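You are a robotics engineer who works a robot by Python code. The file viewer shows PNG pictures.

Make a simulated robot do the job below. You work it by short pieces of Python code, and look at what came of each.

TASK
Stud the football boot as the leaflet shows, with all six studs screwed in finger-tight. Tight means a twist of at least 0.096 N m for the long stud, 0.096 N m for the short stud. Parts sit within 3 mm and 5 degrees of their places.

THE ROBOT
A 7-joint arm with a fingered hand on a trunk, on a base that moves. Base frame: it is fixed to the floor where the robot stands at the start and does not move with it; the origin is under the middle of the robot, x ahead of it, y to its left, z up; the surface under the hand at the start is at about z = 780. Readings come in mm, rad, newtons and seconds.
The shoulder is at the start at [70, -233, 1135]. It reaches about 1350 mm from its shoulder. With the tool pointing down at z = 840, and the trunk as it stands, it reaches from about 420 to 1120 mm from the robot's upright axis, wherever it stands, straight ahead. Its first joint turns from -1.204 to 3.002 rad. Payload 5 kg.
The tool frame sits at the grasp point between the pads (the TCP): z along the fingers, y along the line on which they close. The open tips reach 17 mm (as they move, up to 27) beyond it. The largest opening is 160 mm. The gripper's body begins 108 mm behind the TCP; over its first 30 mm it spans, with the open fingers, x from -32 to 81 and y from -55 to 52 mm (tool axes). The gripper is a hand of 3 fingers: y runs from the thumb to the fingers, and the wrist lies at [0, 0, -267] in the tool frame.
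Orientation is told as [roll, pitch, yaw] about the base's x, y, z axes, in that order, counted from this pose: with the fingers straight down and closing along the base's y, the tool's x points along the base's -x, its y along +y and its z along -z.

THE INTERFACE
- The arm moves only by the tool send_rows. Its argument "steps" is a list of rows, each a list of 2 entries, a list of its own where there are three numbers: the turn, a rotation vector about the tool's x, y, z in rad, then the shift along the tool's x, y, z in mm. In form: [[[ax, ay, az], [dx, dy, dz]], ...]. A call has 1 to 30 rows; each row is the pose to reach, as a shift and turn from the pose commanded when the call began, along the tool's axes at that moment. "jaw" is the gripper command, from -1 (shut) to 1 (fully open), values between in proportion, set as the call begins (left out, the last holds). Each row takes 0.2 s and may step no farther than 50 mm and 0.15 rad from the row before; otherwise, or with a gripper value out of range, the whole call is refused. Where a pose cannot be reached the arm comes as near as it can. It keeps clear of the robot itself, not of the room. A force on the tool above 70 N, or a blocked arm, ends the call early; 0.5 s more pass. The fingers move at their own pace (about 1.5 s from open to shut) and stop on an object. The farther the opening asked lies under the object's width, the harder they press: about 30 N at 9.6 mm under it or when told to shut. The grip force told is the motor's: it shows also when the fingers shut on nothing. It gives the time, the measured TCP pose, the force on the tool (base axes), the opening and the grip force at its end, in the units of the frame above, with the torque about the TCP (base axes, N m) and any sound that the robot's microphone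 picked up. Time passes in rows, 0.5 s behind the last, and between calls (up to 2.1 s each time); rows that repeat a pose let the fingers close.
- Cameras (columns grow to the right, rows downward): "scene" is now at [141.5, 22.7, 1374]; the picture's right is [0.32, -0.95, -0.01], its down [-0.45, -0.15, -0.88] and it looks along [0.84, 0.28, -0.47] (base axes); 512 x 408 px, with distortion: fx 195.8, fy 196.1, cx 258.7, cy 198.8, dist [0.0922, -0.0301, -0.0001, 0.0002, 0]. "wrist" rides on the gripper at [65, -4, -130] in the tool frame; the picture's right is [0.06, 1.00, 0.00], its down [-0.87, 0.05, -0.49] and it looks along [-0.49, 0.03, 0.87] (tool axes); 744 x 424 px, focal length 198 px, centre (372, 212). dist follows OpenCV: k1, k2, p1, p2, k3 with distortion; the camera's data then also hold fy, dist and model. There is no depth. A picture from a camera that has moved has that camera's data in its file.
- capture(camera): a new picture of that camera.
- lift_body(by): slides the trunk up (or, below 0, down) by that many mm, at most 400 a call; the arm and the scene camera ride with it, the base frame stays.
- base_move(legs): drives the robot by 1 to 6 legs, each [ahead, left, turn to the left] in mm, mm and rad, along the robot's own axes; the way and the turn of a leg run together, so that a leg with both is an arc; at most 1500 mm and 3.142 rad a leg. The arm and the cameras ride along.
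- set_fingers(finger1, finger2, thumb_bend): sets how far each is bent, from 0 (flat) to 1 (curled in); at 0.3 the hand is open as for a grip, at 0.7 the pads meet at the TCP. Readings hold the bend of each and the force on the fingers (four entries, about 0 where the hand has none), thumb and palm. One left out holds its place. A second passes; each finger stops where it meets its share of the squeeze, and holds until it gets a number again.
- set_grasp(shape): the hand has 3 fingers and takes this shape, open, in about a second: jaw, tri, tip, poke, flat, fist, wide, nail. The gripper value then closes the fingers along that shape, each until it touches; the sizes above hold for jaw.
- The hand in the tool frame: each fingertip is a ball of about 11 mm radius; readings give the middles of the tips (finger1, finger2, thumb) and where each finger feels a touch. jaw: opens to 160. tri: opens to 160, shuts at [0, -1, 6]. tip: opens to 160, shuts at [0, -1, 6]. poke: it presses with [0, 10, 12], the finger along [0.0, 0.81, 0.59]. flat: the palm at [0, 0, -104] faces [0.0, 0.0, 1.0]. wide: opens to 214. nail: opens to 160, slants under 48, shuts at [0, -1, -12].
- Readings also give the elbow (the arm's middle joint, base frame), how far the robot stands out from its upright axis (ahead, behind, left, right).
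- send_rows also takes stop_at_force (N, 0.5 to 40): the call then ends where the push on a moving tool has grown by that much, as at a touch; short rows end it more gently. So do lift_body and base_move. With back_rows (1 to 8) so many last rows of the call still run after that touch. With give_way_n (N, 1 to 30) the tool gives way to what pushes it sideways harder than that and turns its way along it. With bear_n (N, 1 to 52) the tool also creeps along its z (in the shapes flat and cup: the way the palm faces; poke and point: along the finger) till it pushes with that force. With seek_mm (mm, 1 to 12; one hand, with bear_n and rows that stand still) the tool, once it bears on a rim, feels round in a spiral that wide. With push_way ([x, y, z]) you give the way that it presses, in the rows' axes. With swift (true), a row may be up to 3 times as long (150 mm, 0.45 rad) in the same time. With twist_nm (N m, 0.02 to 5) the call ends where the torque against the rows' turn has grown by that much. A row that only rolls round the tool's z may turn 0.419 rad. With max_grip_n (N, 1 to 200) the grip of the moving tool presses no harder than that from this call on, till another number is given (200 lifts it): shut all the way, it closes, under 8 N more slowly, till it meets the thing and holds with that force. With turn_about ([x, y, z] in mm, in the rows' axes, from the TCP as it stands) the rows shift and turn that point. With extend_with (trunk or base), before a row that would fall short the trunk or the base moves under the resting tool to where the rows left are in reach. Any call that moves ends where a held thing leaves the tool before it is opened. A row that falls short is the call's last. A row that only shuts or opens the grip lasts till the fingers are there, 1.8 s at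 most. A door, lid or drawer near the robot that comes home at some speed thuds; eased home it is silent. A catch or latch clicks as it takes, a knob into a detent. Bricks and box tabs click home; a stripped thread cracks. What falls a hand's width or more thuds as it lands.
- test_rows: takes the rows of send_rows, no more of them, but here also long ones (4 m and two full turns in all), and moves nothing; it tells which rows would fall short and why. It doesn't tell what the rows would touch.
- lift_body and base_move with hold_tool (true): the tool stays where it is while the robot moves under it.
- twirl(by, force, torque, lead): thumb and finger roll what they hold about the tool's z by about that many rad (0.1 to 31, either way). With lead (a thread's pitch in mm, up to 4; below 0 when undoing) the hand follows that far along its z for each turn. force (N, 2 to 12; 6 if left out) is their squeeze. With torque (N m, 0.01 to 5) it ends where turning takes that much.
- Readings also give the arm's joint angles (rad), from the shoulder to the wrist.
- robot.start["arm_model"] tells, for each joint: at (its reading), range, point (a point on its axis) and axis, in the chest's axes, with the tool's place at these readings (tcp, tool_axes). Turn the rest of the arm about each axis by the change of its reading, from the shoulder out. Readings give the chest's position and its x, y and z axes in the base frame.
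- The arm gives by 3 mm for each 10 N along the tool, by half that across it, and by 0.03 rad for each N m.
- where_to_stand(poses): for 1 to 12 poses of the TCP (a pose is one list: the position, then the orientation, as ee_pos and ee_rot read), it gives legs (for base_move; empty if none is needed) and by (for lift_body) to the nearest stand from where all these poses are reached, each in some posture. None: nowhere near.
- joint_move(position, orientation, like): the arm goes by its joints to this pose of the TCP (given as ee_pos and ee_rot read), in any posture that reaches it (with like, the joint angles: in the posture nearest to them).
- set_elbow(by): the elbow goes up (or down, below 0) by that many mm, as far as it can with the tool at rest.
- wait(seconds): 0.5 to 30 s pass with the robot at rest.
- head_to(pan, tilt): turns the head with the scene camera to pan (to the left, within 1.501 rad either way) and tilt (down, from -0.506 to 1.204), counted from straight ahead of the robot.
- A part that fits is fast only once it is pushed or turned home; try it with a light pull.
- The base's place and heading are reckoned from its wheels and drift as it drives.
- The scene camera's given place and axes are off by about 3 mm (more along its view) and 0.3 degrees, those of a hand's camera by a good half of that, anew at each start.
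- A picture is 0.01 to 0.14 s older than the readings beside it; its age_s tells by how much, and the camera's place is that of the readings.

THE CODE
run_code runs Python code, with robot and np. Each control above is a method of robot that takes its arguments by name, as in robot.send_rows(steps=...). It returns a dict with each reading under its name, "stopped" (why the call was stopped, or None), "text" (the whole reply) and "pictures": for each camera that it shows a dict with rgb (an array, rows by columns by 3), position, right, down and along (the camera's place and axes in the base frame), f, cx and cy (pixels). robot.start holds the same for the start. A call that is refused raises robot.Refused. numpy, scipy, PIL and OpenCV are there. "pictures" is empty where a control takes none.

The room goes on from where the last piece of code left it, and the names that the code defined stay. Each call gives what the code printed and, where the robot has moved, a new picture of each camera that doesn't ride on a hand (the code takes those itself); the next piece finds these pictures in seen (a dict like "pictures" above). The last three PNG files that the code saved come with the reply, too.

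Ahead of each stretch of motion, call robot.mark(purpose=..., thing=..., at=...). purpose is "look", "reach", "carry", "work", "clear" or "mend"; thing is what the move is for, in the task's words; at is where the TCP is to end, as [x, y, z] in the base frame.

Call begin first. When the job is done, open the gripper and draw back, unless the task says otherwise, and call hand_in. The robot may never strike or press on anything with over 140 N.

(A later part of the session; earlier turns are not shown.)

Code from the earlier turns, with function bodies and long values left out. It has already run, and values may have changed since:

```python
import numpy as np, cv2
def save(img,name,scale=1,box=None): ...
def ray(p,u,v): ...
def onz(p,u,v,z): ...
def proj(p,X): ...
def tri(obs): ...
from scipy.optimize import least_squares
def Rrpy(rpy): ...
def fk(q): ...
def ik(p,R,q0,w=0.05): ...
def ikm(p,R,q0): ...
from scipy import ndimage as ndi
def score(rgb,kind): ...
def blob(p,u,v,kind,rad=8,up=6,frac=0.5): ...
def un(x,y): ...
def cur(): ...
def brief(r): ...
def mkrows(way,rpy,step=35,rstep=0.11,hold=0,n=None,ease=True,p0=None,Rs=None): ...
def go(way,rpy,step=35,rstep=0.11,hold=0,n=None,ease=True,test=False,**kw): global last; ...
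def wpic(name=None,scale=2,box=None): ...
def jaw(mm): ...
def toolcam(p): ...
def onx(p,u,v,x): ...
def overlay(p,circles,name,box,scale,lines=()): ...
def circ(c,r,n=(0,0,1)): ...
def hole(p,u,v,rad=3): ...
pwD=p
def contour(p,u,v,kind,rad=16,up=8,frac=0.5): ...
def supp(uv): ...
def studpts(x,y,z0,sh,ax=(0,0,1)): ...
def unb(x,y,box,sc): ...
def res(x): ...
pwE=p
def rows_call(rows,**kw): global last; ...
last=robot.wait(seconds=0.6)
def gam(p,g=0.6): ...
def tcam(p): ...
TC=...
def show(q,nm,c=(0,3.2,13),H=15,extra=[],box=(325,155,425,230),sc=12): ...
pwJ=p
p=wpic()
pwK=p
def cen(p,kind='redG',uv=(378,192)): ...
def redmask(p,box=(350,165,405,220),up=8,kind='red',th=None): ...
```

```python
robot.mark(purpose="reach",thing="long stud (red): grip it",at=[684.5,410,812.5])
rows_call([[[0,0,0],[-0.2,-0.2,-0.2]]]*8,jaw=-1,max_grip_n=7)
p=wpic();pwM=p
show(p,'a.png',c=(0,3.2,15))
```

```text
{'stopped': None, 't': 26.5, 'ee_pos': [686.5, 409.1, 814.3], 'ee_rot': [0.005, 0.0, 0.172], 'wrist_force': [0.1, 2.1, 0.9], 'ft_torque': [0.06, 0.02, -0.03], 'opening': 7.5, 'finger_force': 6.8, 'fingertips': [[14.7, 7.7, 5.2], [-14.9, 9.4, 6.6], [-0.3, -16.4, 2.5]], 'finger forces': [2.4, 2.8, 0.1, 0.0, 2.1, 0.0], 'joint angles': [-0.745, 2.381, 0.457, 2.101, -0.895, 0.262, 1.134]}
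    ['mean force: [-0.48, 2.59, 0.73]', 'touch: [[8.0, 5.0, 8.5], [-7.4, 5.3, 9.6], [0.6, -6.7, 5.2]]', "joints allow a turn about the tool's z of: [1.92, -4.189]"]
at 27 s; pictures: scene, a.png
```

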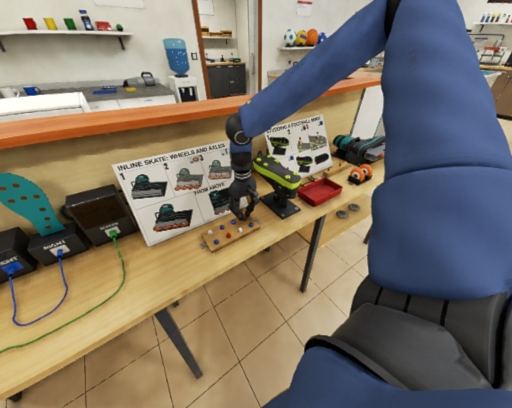

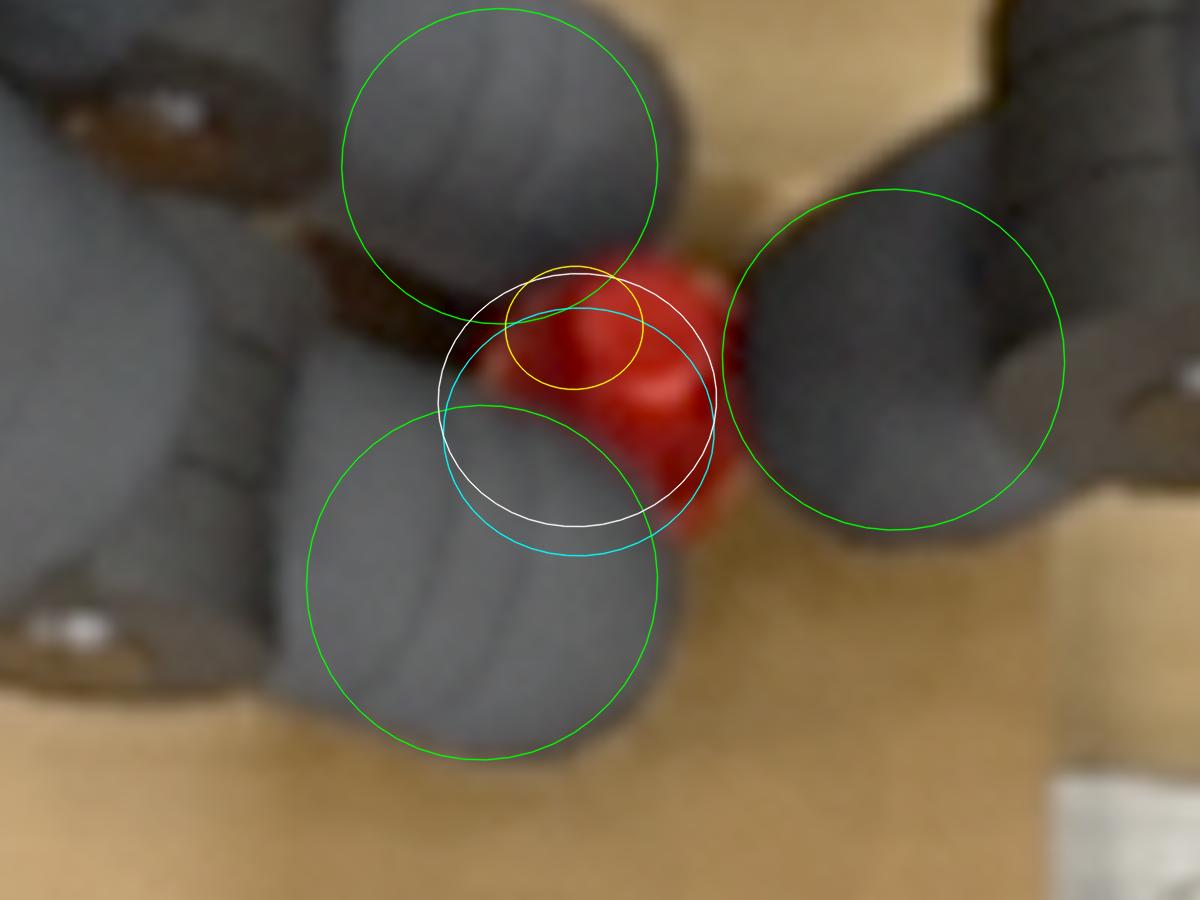

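```python
robot.mark(purpose="mend",thing="long stud (red): grip it anew, upright",at=[684.5,412.5,812.5])
rows_call([[[0,0,0],[0,0,0]],[[0,0,0],[0,1.2,0]],[[0,0,0],[0,2.5,0]],[[0,0,0],[0,2.5,0]]],jaw=jaw(25))
p=wpic();pwN=p
show(p,'a.png',c=(0,0.5,17))
print(redmask(p))
```

```text
{'stopped': None, 't': 28.1, 'ee_pos': [685.6, 412.7, 814.2], 'ee_rot': [0.003, 0.0, 0.172], 'wrist_force': [0.6, 0.0, -0.5], 'ft_torque': [-0.01, 0.01, -0.01], 'opening': 25.6, 'finger_force': 0.0, 'fingertips': [[14.8, 22.8, 5.8], [-14.6, 23.4, 6.3], [0.3, -25.0, 5.1]], 'finger forces': [0.1, 0.1, 0.0, 0.0, 0.1, 0.0], 'joint angles': [-0.745, 2.386, 0.461, 2.103, -0.895, 0.262, 1.14]}
    ["joints allow a turn about the tool's z of: [1.92, -4.189]"]
(array([371.13, 193.79]), array([360.94, 381.31, 181.94, 205.06]))
at 28 s; pictures: scene, a.png
```

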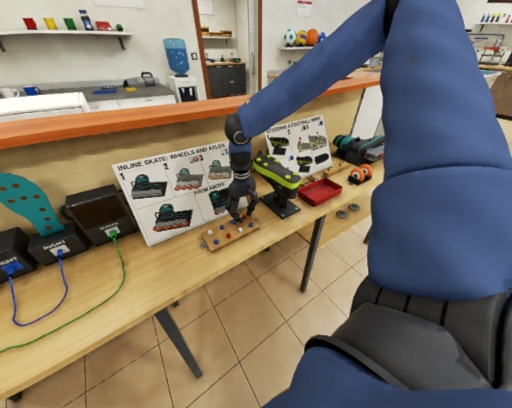

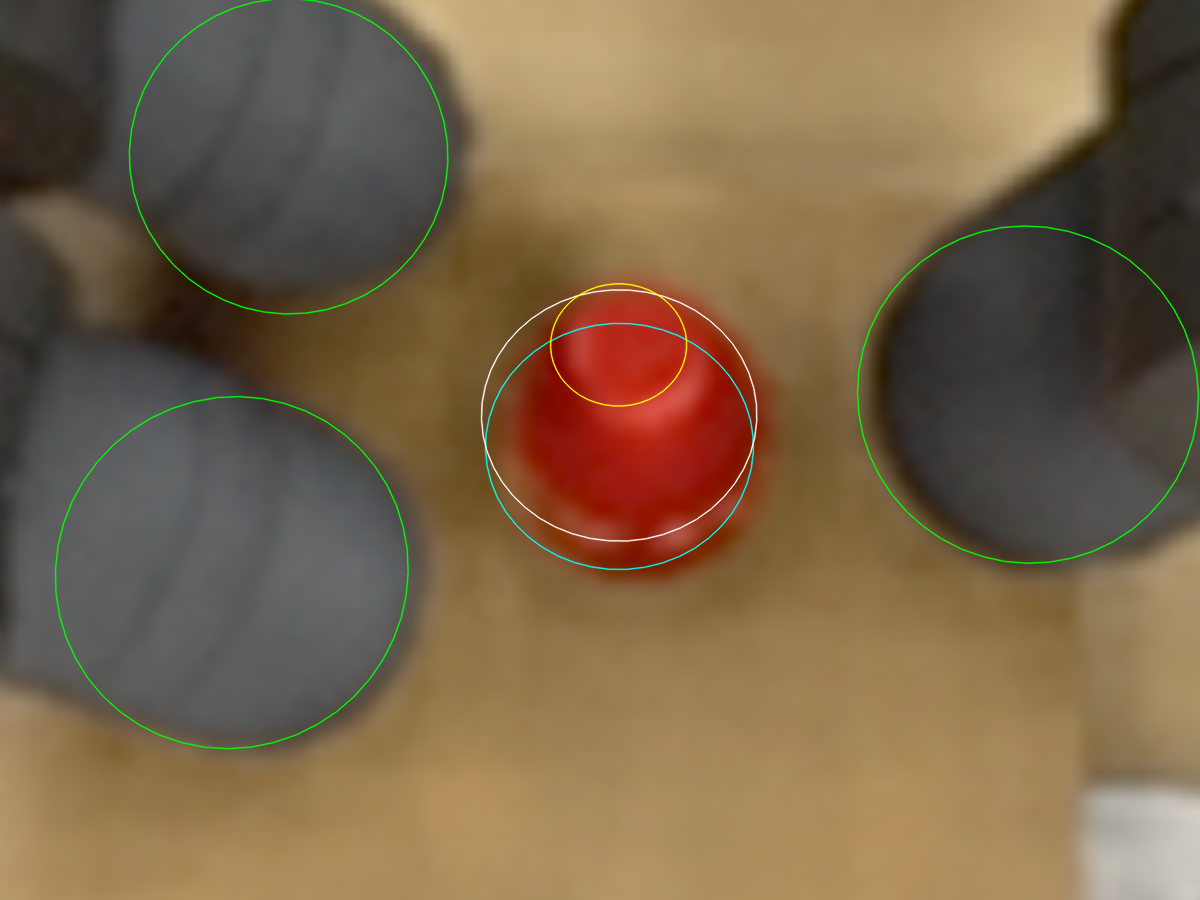

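```python
robot.mark(purpose="reach",thing="long stud (red): grip it",at=[685,412,813])
rows_call([[[0,0,0],[0,0,0]]]*6,jaw=-1,max_grip_n=7)
p=wpic();pwO=p
show(p,'a.png',c=(0,-0.5,17))
```

```text
{'stopped': None, 't': 30.3, 'ee_pos': [685.6, 411.2, 813.4], 'ee_rot': [0.003, 0.0, 0.172], 'wrist_force': [1.1, -2.4, 2.1], 'ft_torque': [-0.02, -0.01, 0.01], 'opening': 0.0, 'finger_force': 6.3, 'fingertips': [[14.8, 11.2, 5.8], [-15.8, 8.1, 6.1], [-0.1, -12.2, 5.0]], 'finger forces': [2.9, 2.3, 0.1, 0.0, 6.8, 0.0], 'joint angles': [-0.745, 2.384, 0.461, 2.103, -0.895, 0.264, 1.14]}
    ['mean force: [0.49, -0.98, 0.72]', 'touch: [[7.8, 6.7, 8.5], [-7.1, 7.2, 8.5], [0.5, -3.8, 8.6]]', "joints allow a turn about the tool's z of: [1.92, -4.189]"]
at 30 s; pictures: scene, a.png
```

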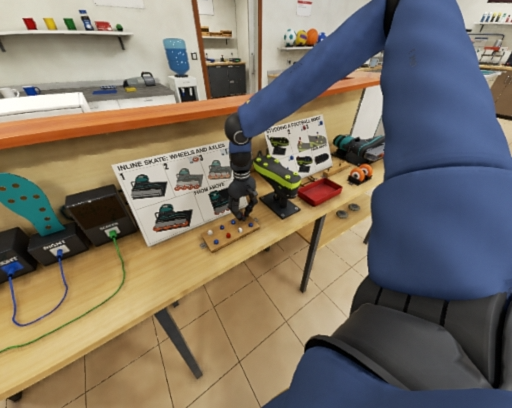

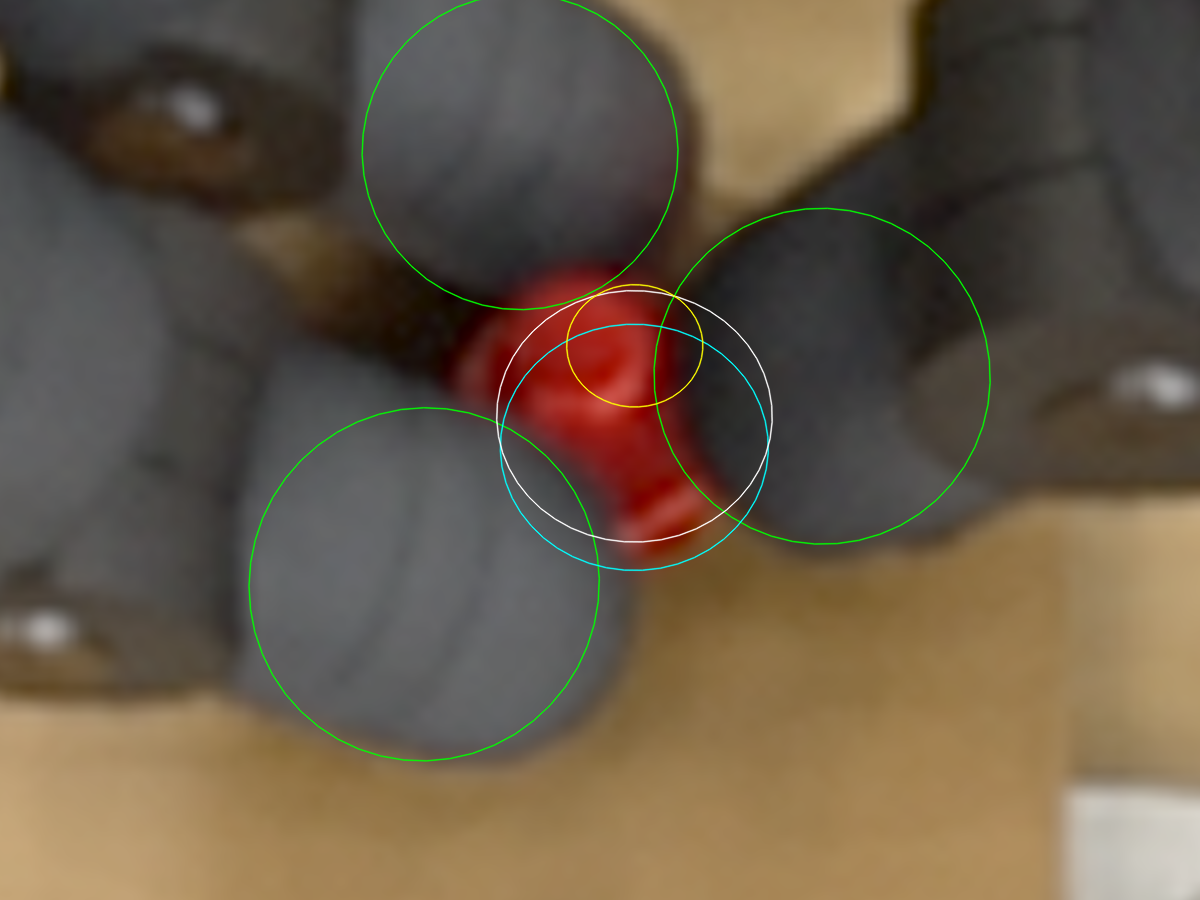

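```python
robot.mark(purpose="carry",thing="long stud (red) to the left heel socket",at=[685,411,840])
rows_call([[[0,0,0],[0,-0.8,-1]],[[0,0,0],[0,-1,-4]],[[0,0,0],[0,-1,-9]],[[0,0,0],[0,-1,-16]],[[0,0,0],[0,-1,-24]]])
p=wpic('b.png',4,(270,150,480,320));pwP=p
show(p,'a.png',c=(0,3.2,17))
```

```text
{'stopped': 'stopped in row 5: the held thing left the tool; the commanded pose is now the measured one', 't': 31.8, 'ee_pos': [685.8, 411.5, 829.6], 'ee_rot': [0.003, 0.0, 0.172], 'wrist_force': [0.5, 0.6, 0.6], 'ft_torque': [-0.03, 0.01, 0.0], 'opening': 0.0, 'finger_force': 7.3, 'fingertips': [[14.6, 6.8, 4.8], [-15.4, 5.8, 4.8], [0.5, -7.3, 3.2]], 'finger forces': [0.0, 0.0, 0.1, 0.0, 0.0, 0.0], 'joint angles': [-0.717, 2.384, 0.461, 2.105, -0.908, 0.288, 1.136]}
    ["joints allow a turn about the tool's z of: [1.92, -4.189]", 'stopped in row 5: the held thing left the tool; the commanded pose is now the measured one']
at 32 s; pictures: scene, b.png, a.png
```

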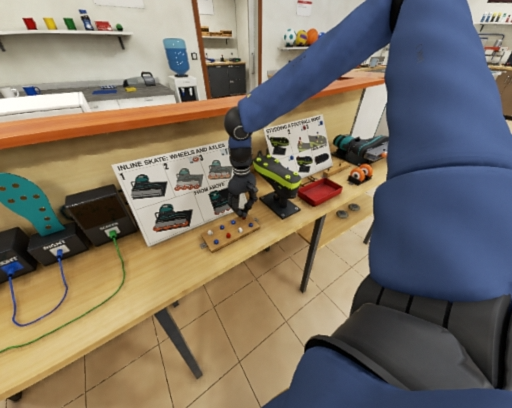

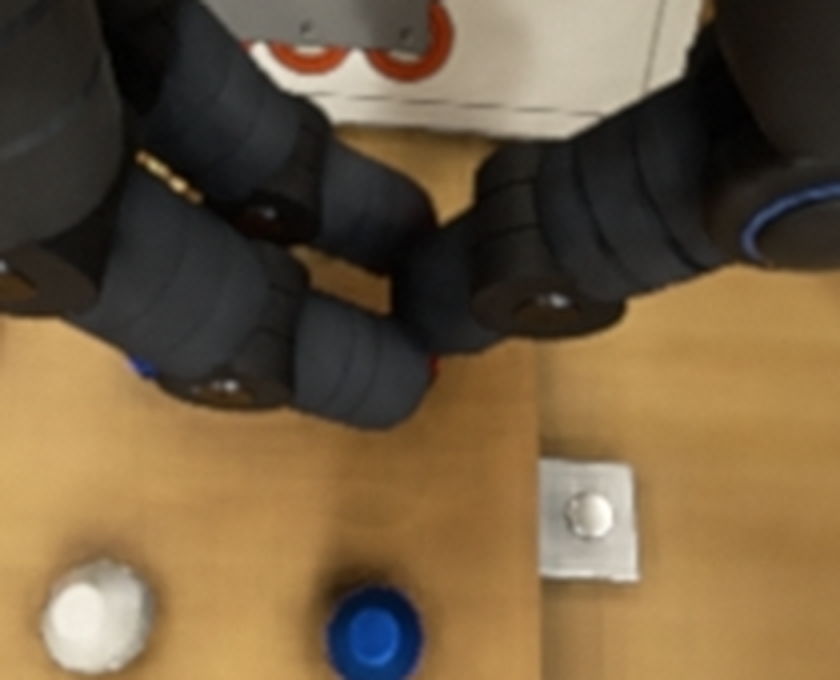

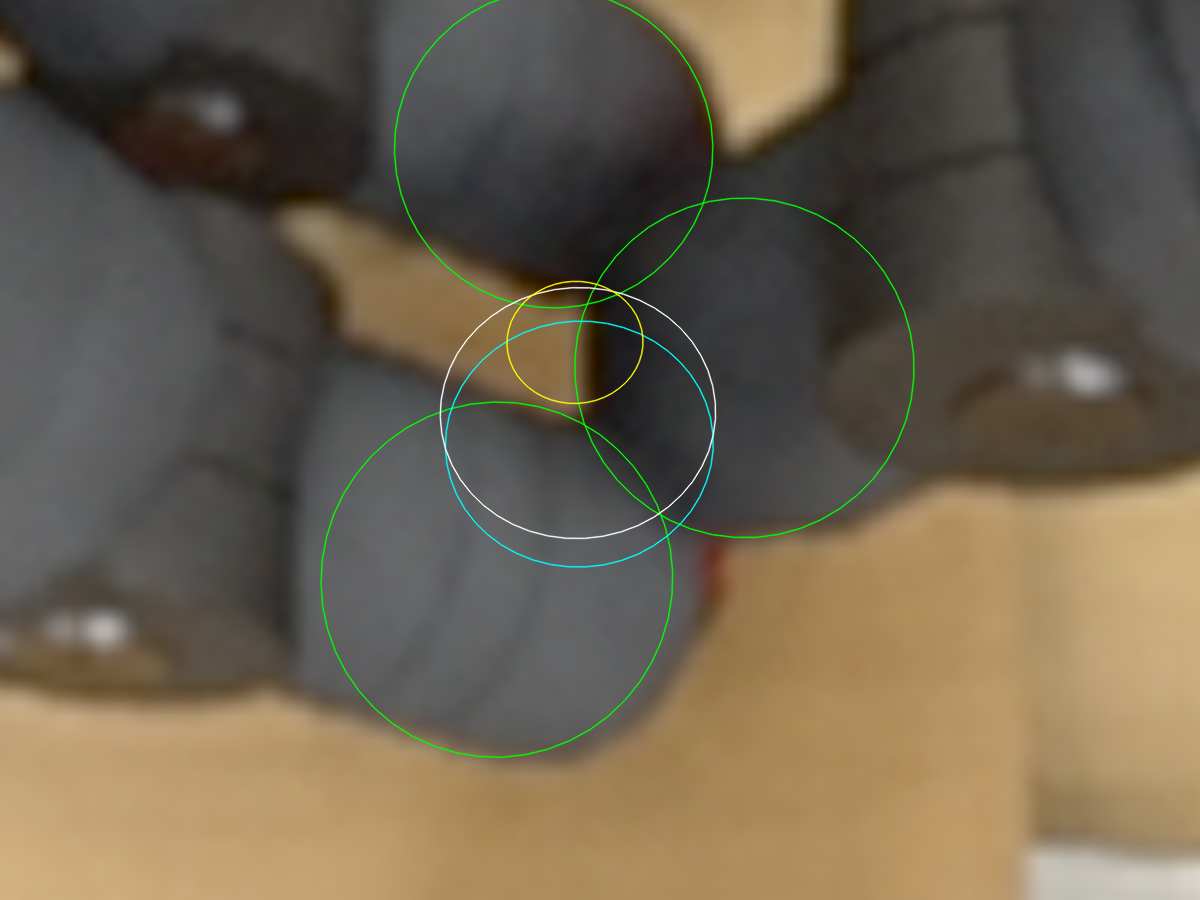

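```python
robot.mark(purpose="mend",thing="long stud (red): change to the nail pinch",at=[685,411,850])
rows_call([[[0,0,0],[0,0,-7]],[[0,0,0],[0,0,-15]],[[0,0,0],[0,0,-20]]],jaw=jaw(40))
last=robot.set_grasp(shape='nail');brief(last)
p=wpic('b.png',2);pwQ=p
rows_call([[[0,0,0],[0,0,3]],[[0,0,0],[0,0,6]],[[0,0,0],[0,0,9]],[[0,0,0],[0,0,12]],[[0,0,0],[0,0,14]],[[0,0,0],[0,0,15]],[[0,0,0],[0,0,15]],[[0,0,0],[0,0,15]]],jaw=jaw(28),max_grip_n=12)
p=wpic('a.png',6,(270,150,480,300));pwR=p
s=robot.capture(camera='scene')['pictures']['scene']
save(s['rgb'],'c.png',12,(210,175,280,245))
```

```text
{'stopped': None, 't': 32.9, 'ee_pos': [685.1, 411.4, 850.0], 'ee_rot': [0.003, 0.0, 0.172], 'wrist_force': [0.4, -0.4, 0.0], 'ft_torque': [0.03, 0.02, -0.02], 'opening': 39.8, 'finger_force': 0.1, 'fingertips': [[14.9, 30.5, 5.9], [-14.5, 30.9, 5.4], [-0.3, -32.2, 5.1]], 'finger forces': [0.0, 0.0, 0.0, 0.0, 0.0, 0.0], 'joint angles': [-0.682, 2.384, 0.463, 2.107, -0.925, 0.318, 1.134]}
    ["joints allow a turn about the tool's z of: [1.92, -4.189]"]
{'stopped': None, 't': 33.8, 'ee_pos': [685.0, 411.3, 849.9], 'ee_rot': [0.003, 0.0, 0.172], 'wrist_force': [-0.1, 0.3, 0.3], 'ft_torque': [0.0, -0.01, -0.03], 'opening': 159.1, 'finger_force': 0.0, 'fingertips': [[14.7, 88.2, 6.8], [-15.1, 88.4, 7.3], [1.1, -91.2, 6.4]], 'finger forces': [0.0, 0.0, 0.0, 0.0, 0.0, 0.0], 'joint angles': [-0.682, 2.384, 0.463, 2.107, -0.925, 0.318, 1.134]}
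{'stopped': None, 't': 35.9, 'ee_pos': [684.4, 411.0, 835.0], 'ee_rot': [0.003, 0.0, 0.172], 'wrist_force': [0.2, 0.8, -0.6], 'ft_torque': [0.0, 0.01, -0.02], 'opening': 42.8, 'finger_force': 0.0, 'fingertips': [[15.0, 26.0, -11.2], [-15.5, 27.0, -10.5], [-0.2, -34.2, -12.6]], 'finger forces': [0.0, 0.0, 0.0, 0.0, 0.0, 0.0], 'joint angles': [-0.707, 2.384, 0.459, 2.107, -0.911, 0.295, 1.138]}
    ['mean force: [0.32, 0.01, -0.16]', "joints allow a turn about the tool's z of: [1.92, -4.189]"]
at 36 s; pictures: scene, b.png, a.png, c.png
```

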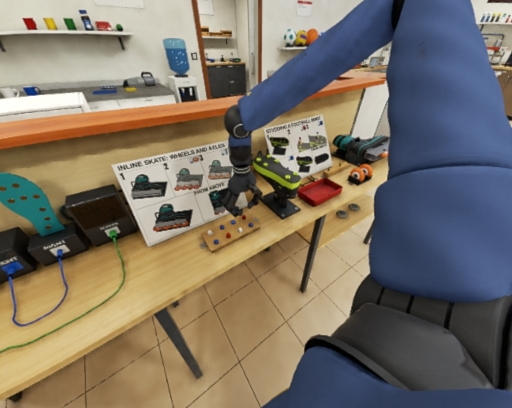

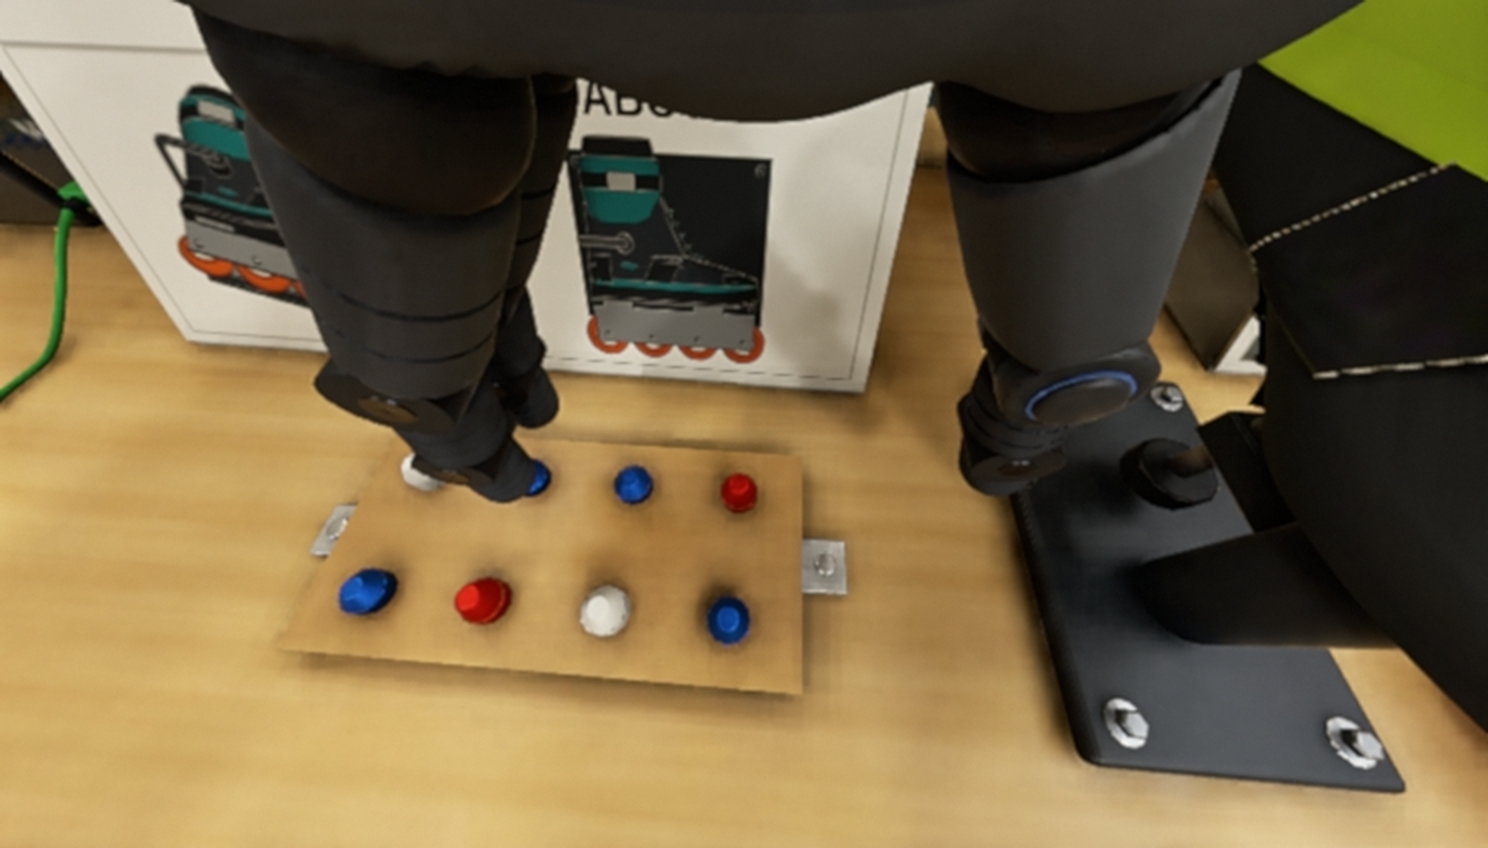

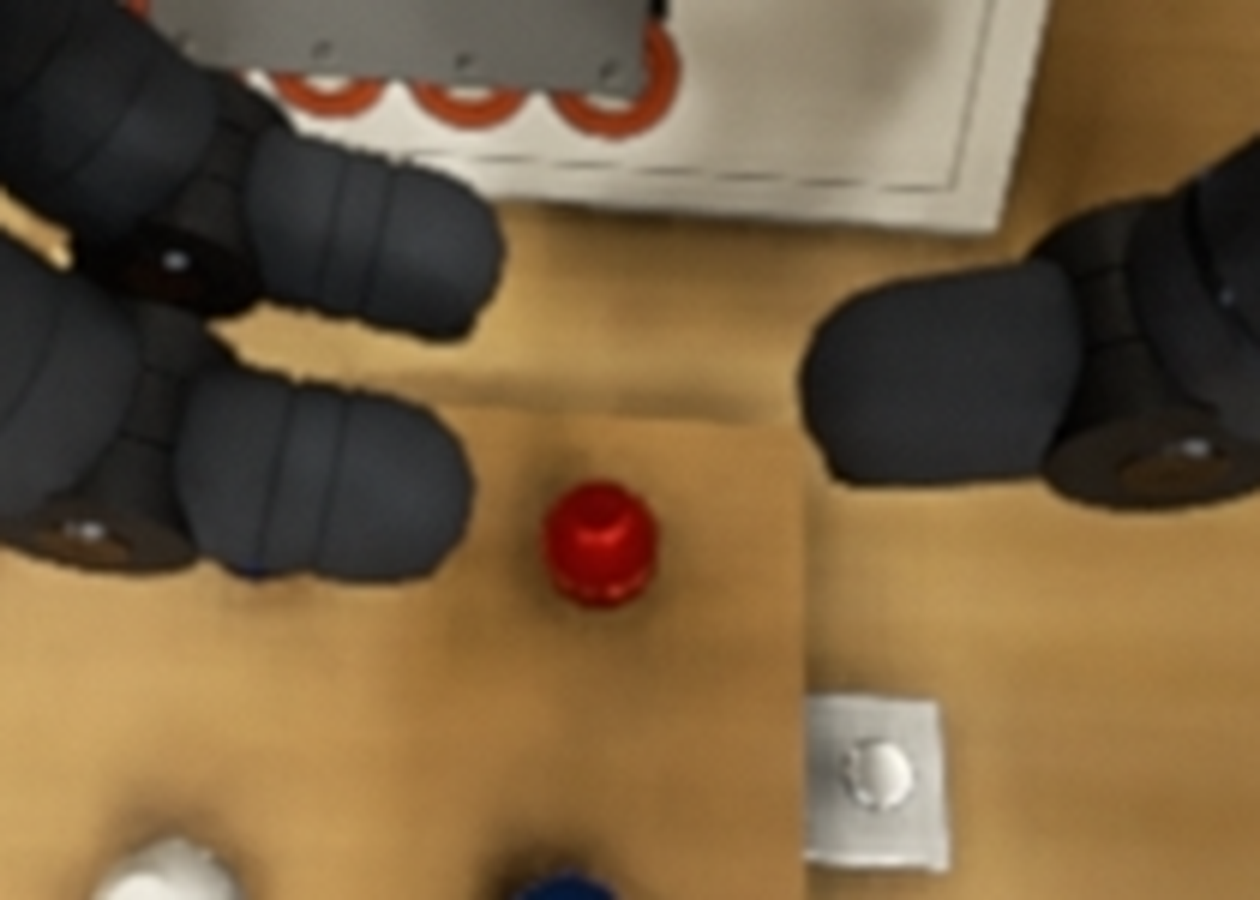

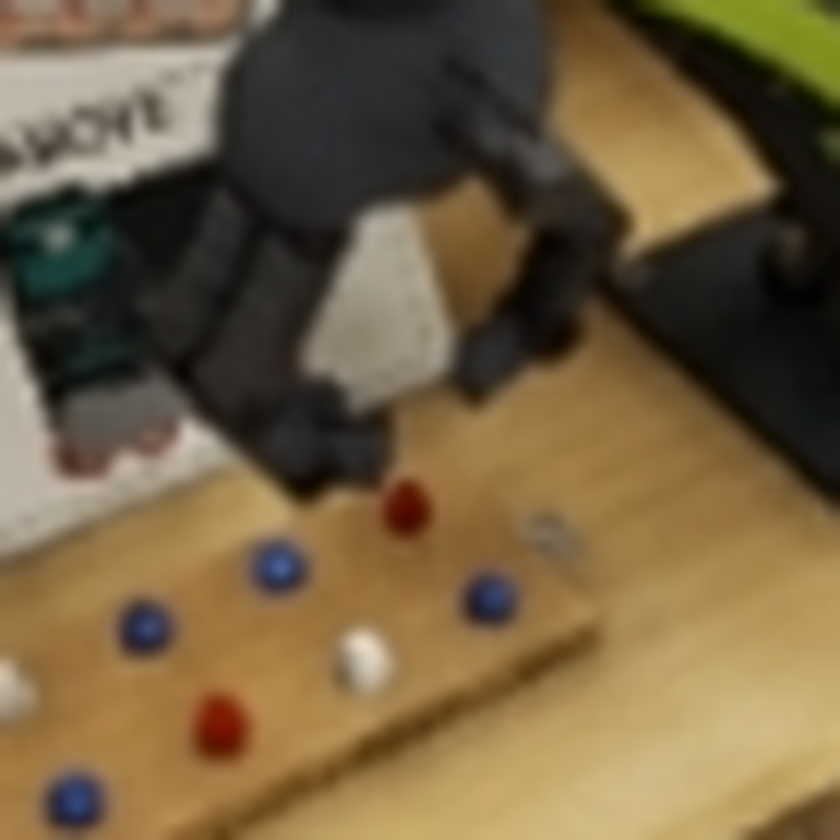

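```python
last=robot.wait(seconds=0.5);brief(last)
p=wpic();pwS=p
t=tcam(pwR)
print('f1 disc',onx(t,*unb(88,540,(270,150),6),27),'thumb disc',onx(t,*unb(1175,462,(270,150),6),12),'f2 disc',onx(t,*unb(170,272,(270,150),6),-3))
for xx in (5,7,9): print('thumb nail corner',onx(t,*unb(845,483,(270,150),6),xx),'f2',onx(t,*unb(462,338,(270,150),6),xx-15))
overlay(gam(tcam(p),0.5),[(circ(b,10.5,b-TC['position']),(0,255,0)) for b in p['tips']],'a.png',(290,160,470,260),8)
save(np.rot90(gam(p,0.5)['rgb'],2),'b.png',12,(310,165,430,255))
```

```text
{'stopped': None, 't': 36.6, 'ee_pos': [684.4, 411.0, 835.0], 'ee_rot': [0.003, 0.0, 0.172], 'wrist_force': [-0.5, -0.7, -0.1], 'ft_torque': [0.03, 0.02, 0.03], 'opening': 29.6, 'finger_force': 0.0, 'fingertips': [[14.7, 25.9, -12.2], [-14.9, 24.5, -10.5], [0.3, -28.0, -13.4]], 'finger forces': [0.0, 0.0, 0.1, 0.1, 0.0, 0.1], 'joint angles': [-0.707, 2.384, 0.459, 2.107, -0.911, 0.295, 1.138]}
    ['mean force: [0.13, 0.23, -0.04]']
f1 disc [ 27.    47.23 -24.47] thumb disc [ 12.   -56.58 -23.86] f2 disc [ -3.    46.61 -25.18]
thumb nail corner [  5.   -28.83   0.81] f2 [-10.    18.76  -2.93]
thumb nail corner [  7.   -28.01  -3.56] f2 [-8.   18.14 -6.31]
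thumb nail corner [  9.   -27.2   -7.92] f2 [-6.   17.53 -9.7 ]
at 37 s; pictures: scene, a.png, b.png
```

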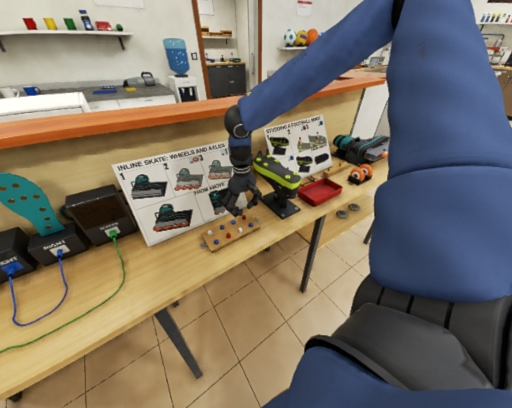

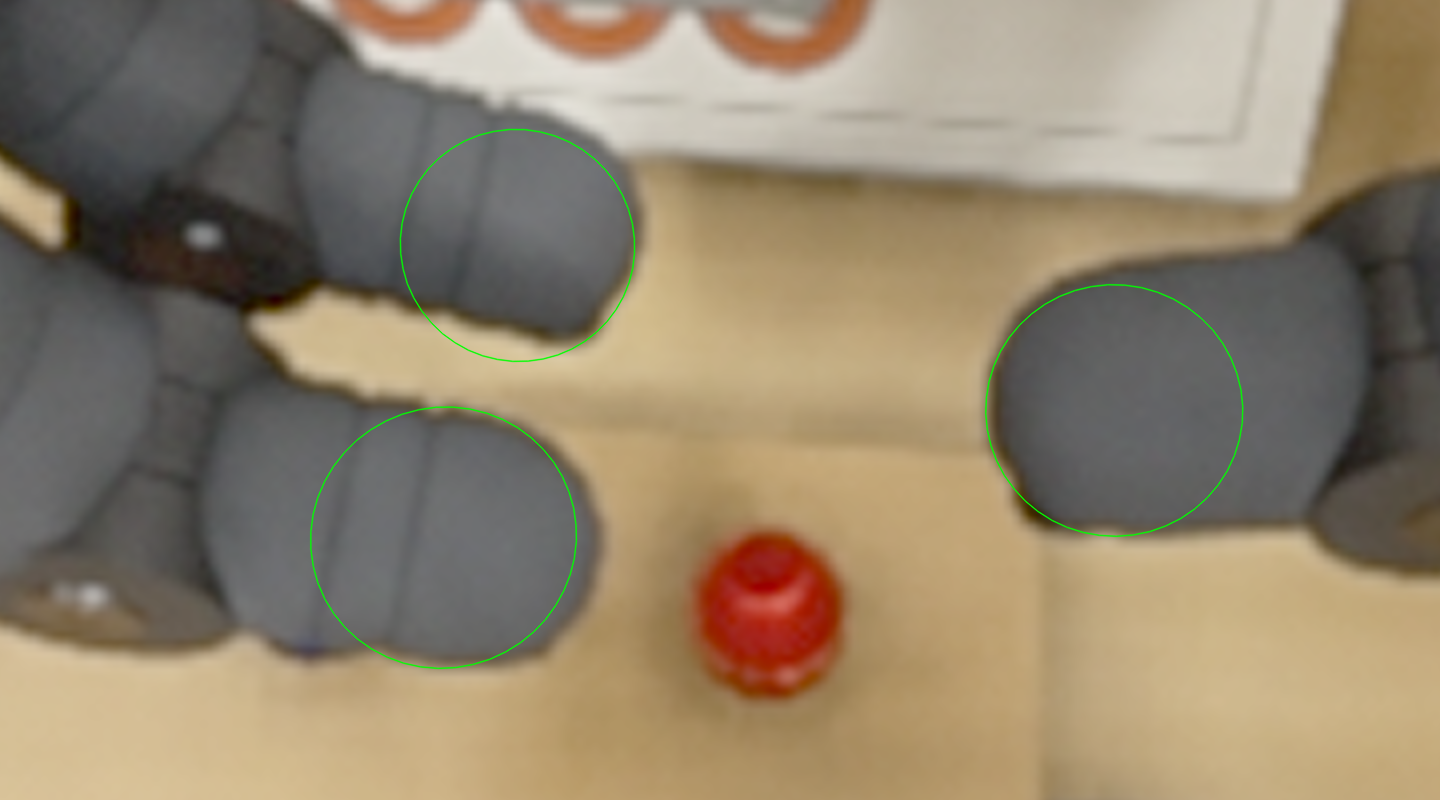

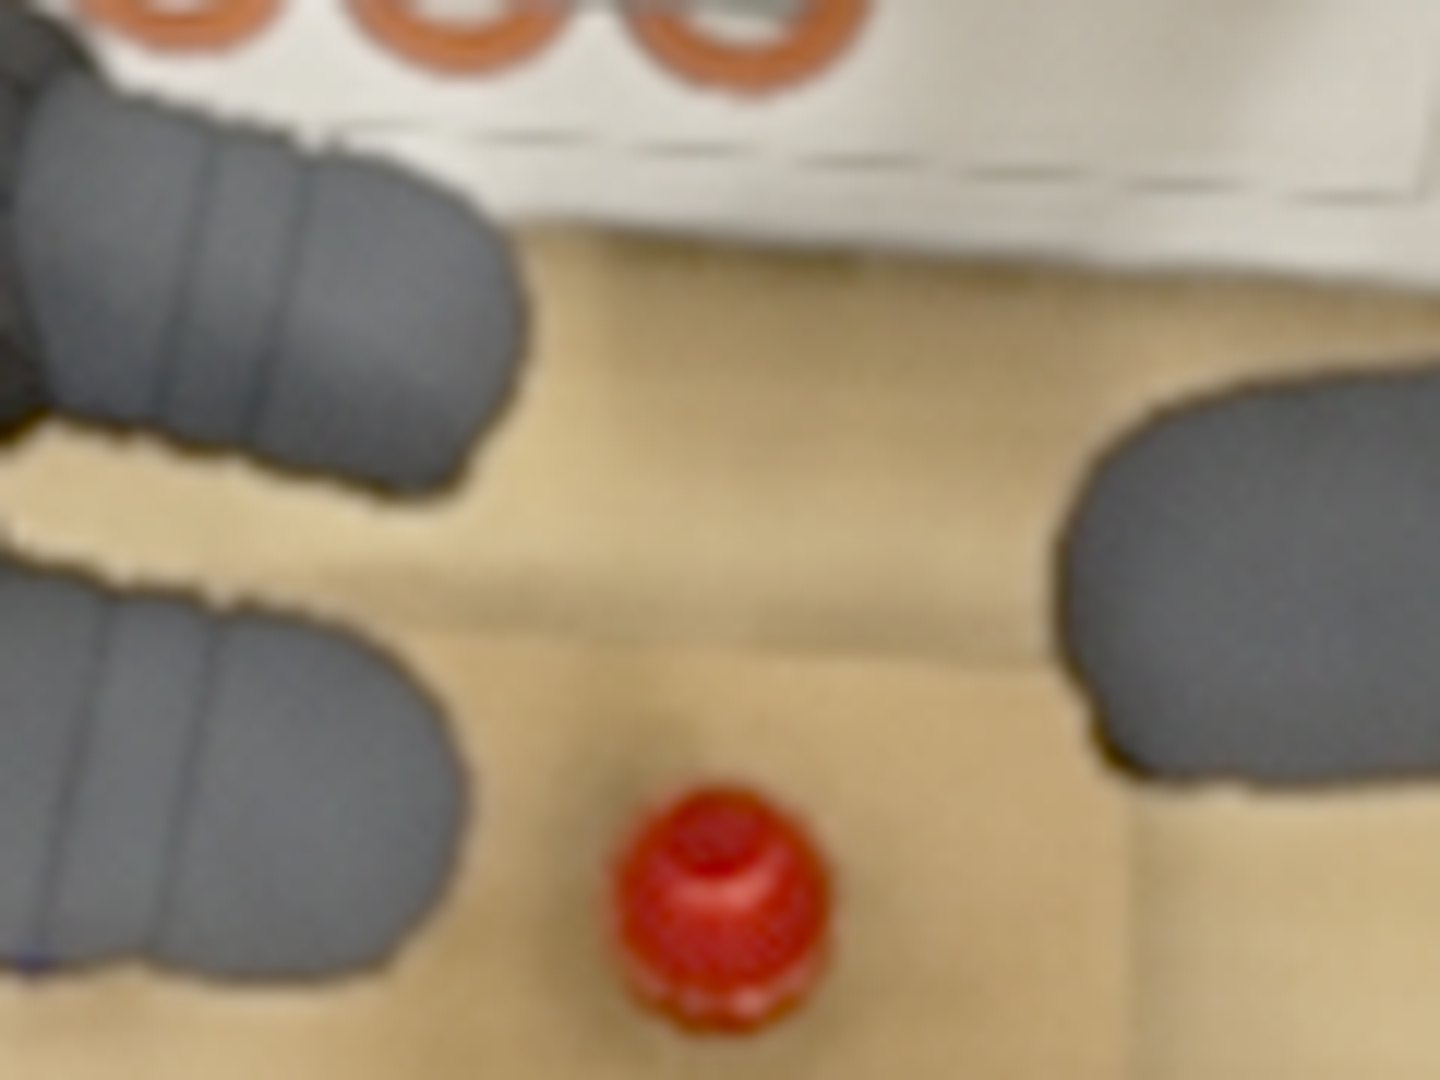

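```python
TC['cx']=372-1.25;TC['cy']=212+0.8
SH=dict(r=(8.7,5.0,4.4,15.3),b=(8.7,5.0,4.4,11.5))
def hullc(p,c,kind,ax=(0,0,-1)):
    uv=proj(p,studpts(*c,SH[kind],ax)).astype(np.float32);h=cv2.convexHull(uv);M=cv2.moments(h)
    return np.array([M['m10']/M['m00'],M['m01']/M['m00']]),np.array([uv[:,0].min(),uv[:,0].max(),uv[:,1].min(),uv[:,1].max()])
def locate(p,kind,zb,guess=(0,0),rad=22):
    uv,_=hullc(TC,[*guess,zb],kind);box=(int(uv[0]-rad),int(uv[1]-rad),int(uv[0]+rad),int(uv[1]+rad))
    c,ext=redmask(p,box,kind='red' if kind=='r' else 'blue')
    f=least_squares(lambda x:hullc(TC,[*x,zb],kind)[0]-c,np.array(guess,float),diff_step=None,x_scale=1,jac=lambda x:np.stack([(hullc(TC,[*(x+d),zb],kind)[0]-hullc(TC,[*(x-d),zb],kind)[0]) for d in np.eye(2)*.5],1))
    return f.x,ext-hullc(TC,[*f.x,zb],kind)[1]
for nm,q,zb in(('E',pwE,18.5),('J',pwJ,19),('K',pwK,19),('N',pwN,19.5),('S',pwS,41),('Q',pwQ,56),('D',pwD,56.5)): print(nm,locate(q,'r',zb))
```

```text
E (array([-2.29,  3.56]), array([ 0.55, -1.02, -0.28, -0.46]))
J (array([-2.6 ,  4.77]), array([ 0.54, -1.07, -0.5 , -0.72]))
K (array([-0.66,  2.73]), array([ 0.6 , -0.9 , -0.31, -0.46]))
N (array([-0.26,  0.12]), array([ 0.72, -0.75, -0.42, -0.74]))
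S (array([0.61, 2.22]), array([ 0.94, -1.27, -0.21, -0.99]))
Q (array([0.77, 2.74]), array([ 1.15, -0.96,  0.17, -0.96]))
D (array([-2.93,  1.16]), array([ 0.96, -1.06, -0.09, -0.99]))
at 37 s; pictures: none, as the robot has not moved
```

```python
def Rz(a): return np.array([[np.cos(a),-np.sin(a)],[np.sin(a),np.cos(a)]])
robot.mark(purpose="reach",thing="long stud (red) in the rack",at=[684,411,795])
a=-0.75; d=np.array([0.6,2.2])-Rz(a)@np.array([0,1.2])
rows=[[[0,0,a*s],[d[0]*s,d[1]*s,z]] for s,z in [(0.15,2),(0.42,6),(0.72,11),(0.93,17),(1,24),(1,30),(1,34),(1,34)]]
rows_call(rows)
p=wpic('b.png',3,(220,100,530,350));pwT=p
show(p,'a.png',c=(0,1.2,7),box=(315,160,435,250),sc=10)
print(locate(p,'r',7))
```

```text
Traceback (most recent call last):
  File "code29", line 6, in <module>
    rows_call(rows)
    ~~~~~~~~~^^^^^^
  File "code16", line 4, in rows_call
    last=robot.send_rows(steps=rows,**kw);brief(last);return last
Refused: row 2 steps farther than a row can; nothing moved
at 37 s; pictures: scene
```

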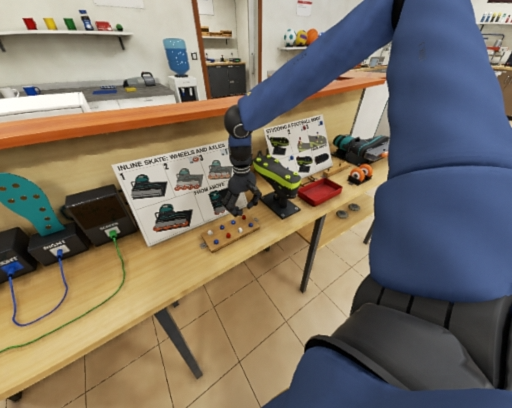

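```python
rows=[[[0,0,a*s],[d[0]*s,d[1]*s,z]] for s,z in [(0.12,1),(0.31,4),(0.5,8),(0.69,13),(0.88,19),(1,25),(1,31),(1,34),(1,34)]]
rows_call(rows)
p=wpic('b.png',3,(220,100,530,350));pwT=p
show(p,'a.png',c=(0,1.2,7),box=(315,160,435,250),sc=10)
print(locate(p,'r',7))
```

```text
{'stopped': None, 't': 38.6, 'ee_pos': [684.4, 412.2, 801.4], 'ee_rot': [0.001, -0.004, 0.922], 'wrist_force': [1.1, -0.3, -0.2], 'ft_torque': [-0.04, 0.01, 0.01], 'opening': 29.5, 'finger_force': 0.0, 'fingertips': [[14.7, 25.9, -12.2], [-14.9, 24.5, -10.5], [0.3, -28.0, -13.4]], 'finger forces': [0.0, 0.0, 0.0, 0.1, 0.0, 0.0], 'joint angles': [-0.766, 2.386, 0.456, 2.103, -0.881, 0.243, 0.389]}
    ["joints allow a turn about the tool's z of: [2.618, -3.316]"]
(array([-1.37,  1.72]), array([ 0.66, -0.97, -0.23, -0.51]))
at 39 s; pictures: scene, b.png, a.png
```

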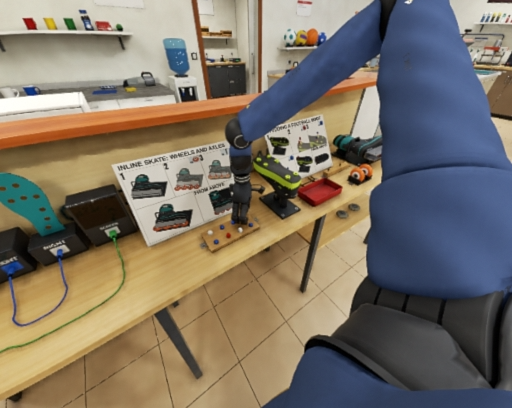

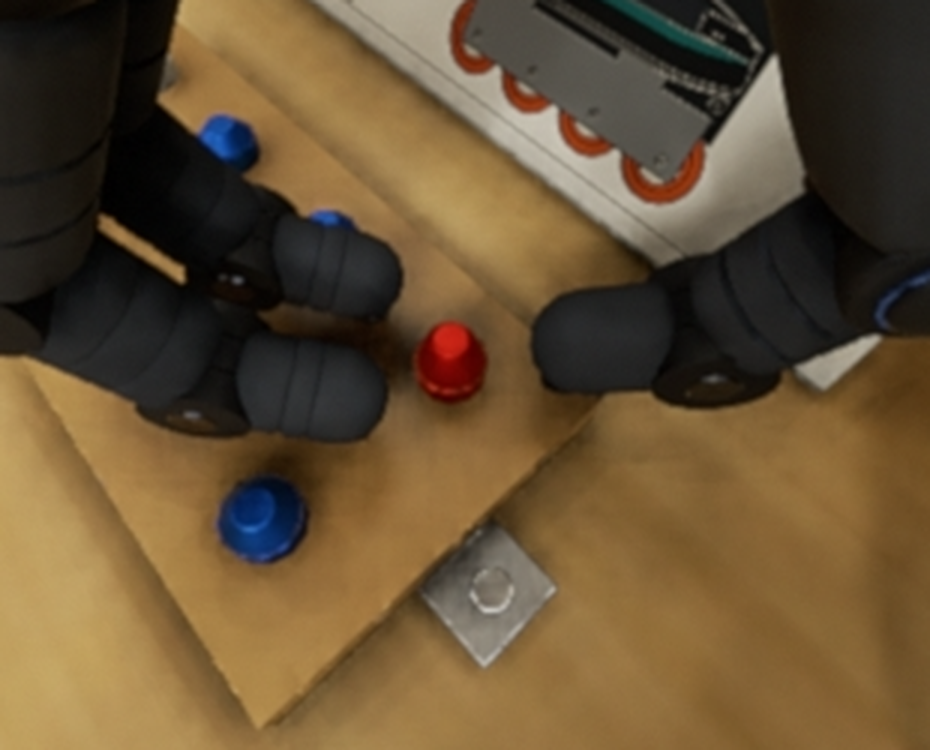

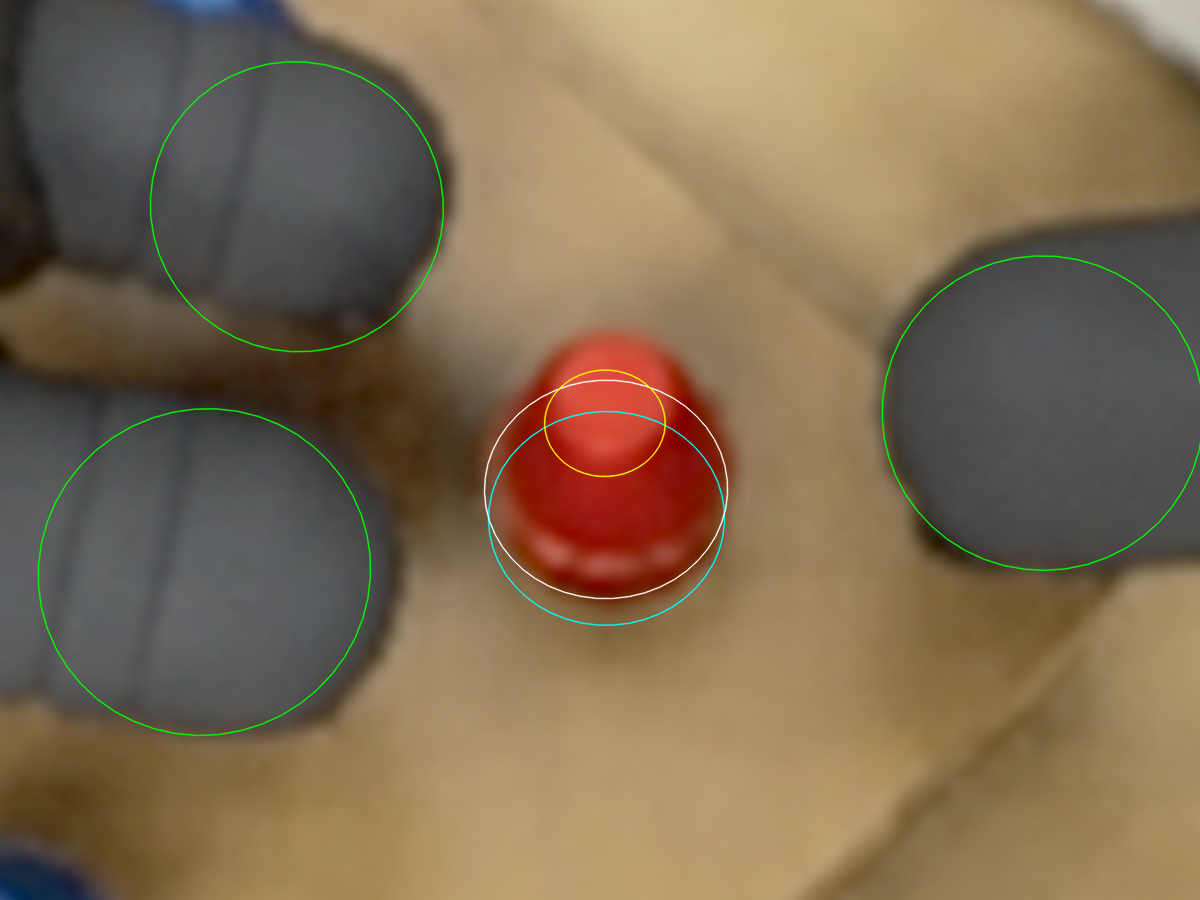

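```python
rows_call([[[0,0,0],[-1.4,0.4,2]]]+[[[0,0,0],[-1.4,0.4,3]]]*6,bear_n=3)
p=wpic();pwU=p
zb=last['ee_pos'][2]-793.7
show(p,'a.png',c=(0,1.2,zb),box=(315,160,435,250),sc=10)
print(zb,locate(p,'r',zb),locate(p,'r',0))
```

```text
{'stopped': None, 't': 40.3, 'ee_pos': [684.6, 413.6, 792.0], 'ee_rot': [0.001, -0.004, 0.922], 'wrist_force': [-1.0, 0.8, 2.5], 'ft_torque': [0.0, 0.02, 0.02], 'opening': 29.6, 'finger_force': 0.1, 'fingertips': [[14.7, 25.9, -12.2], [-14.3, 25.2, -12.3], [0.3, -28.0, -13.4]], 'finger forces': [1.2, 1.1, 0.0, 0.1, 0.4, 0.0], 'joint angles': [-0.782, 2.389, 0.456, 2.098, -0.871, 0.232, 0.391]}
    ['mean force: [-0.07, 0.28, 0.92]', 'touch: [[19.0, 18.3, -1.0], [-10.9, 18.6, -1.6], [0.3, -27.0, -1.3]]', "joints allow a turn about the tool's z of: [2.618, -3.316]"]
-1.7000000000000455 (array([0.28, 1.33]), array([ 0.49, -0.8 , -0.13, -0.8 ])) (array([-0.61,  1.41]), array([ 0.32, -0.63, -0.31, -0.6 ]))
at 40 s; pictures: scene, a.png
```

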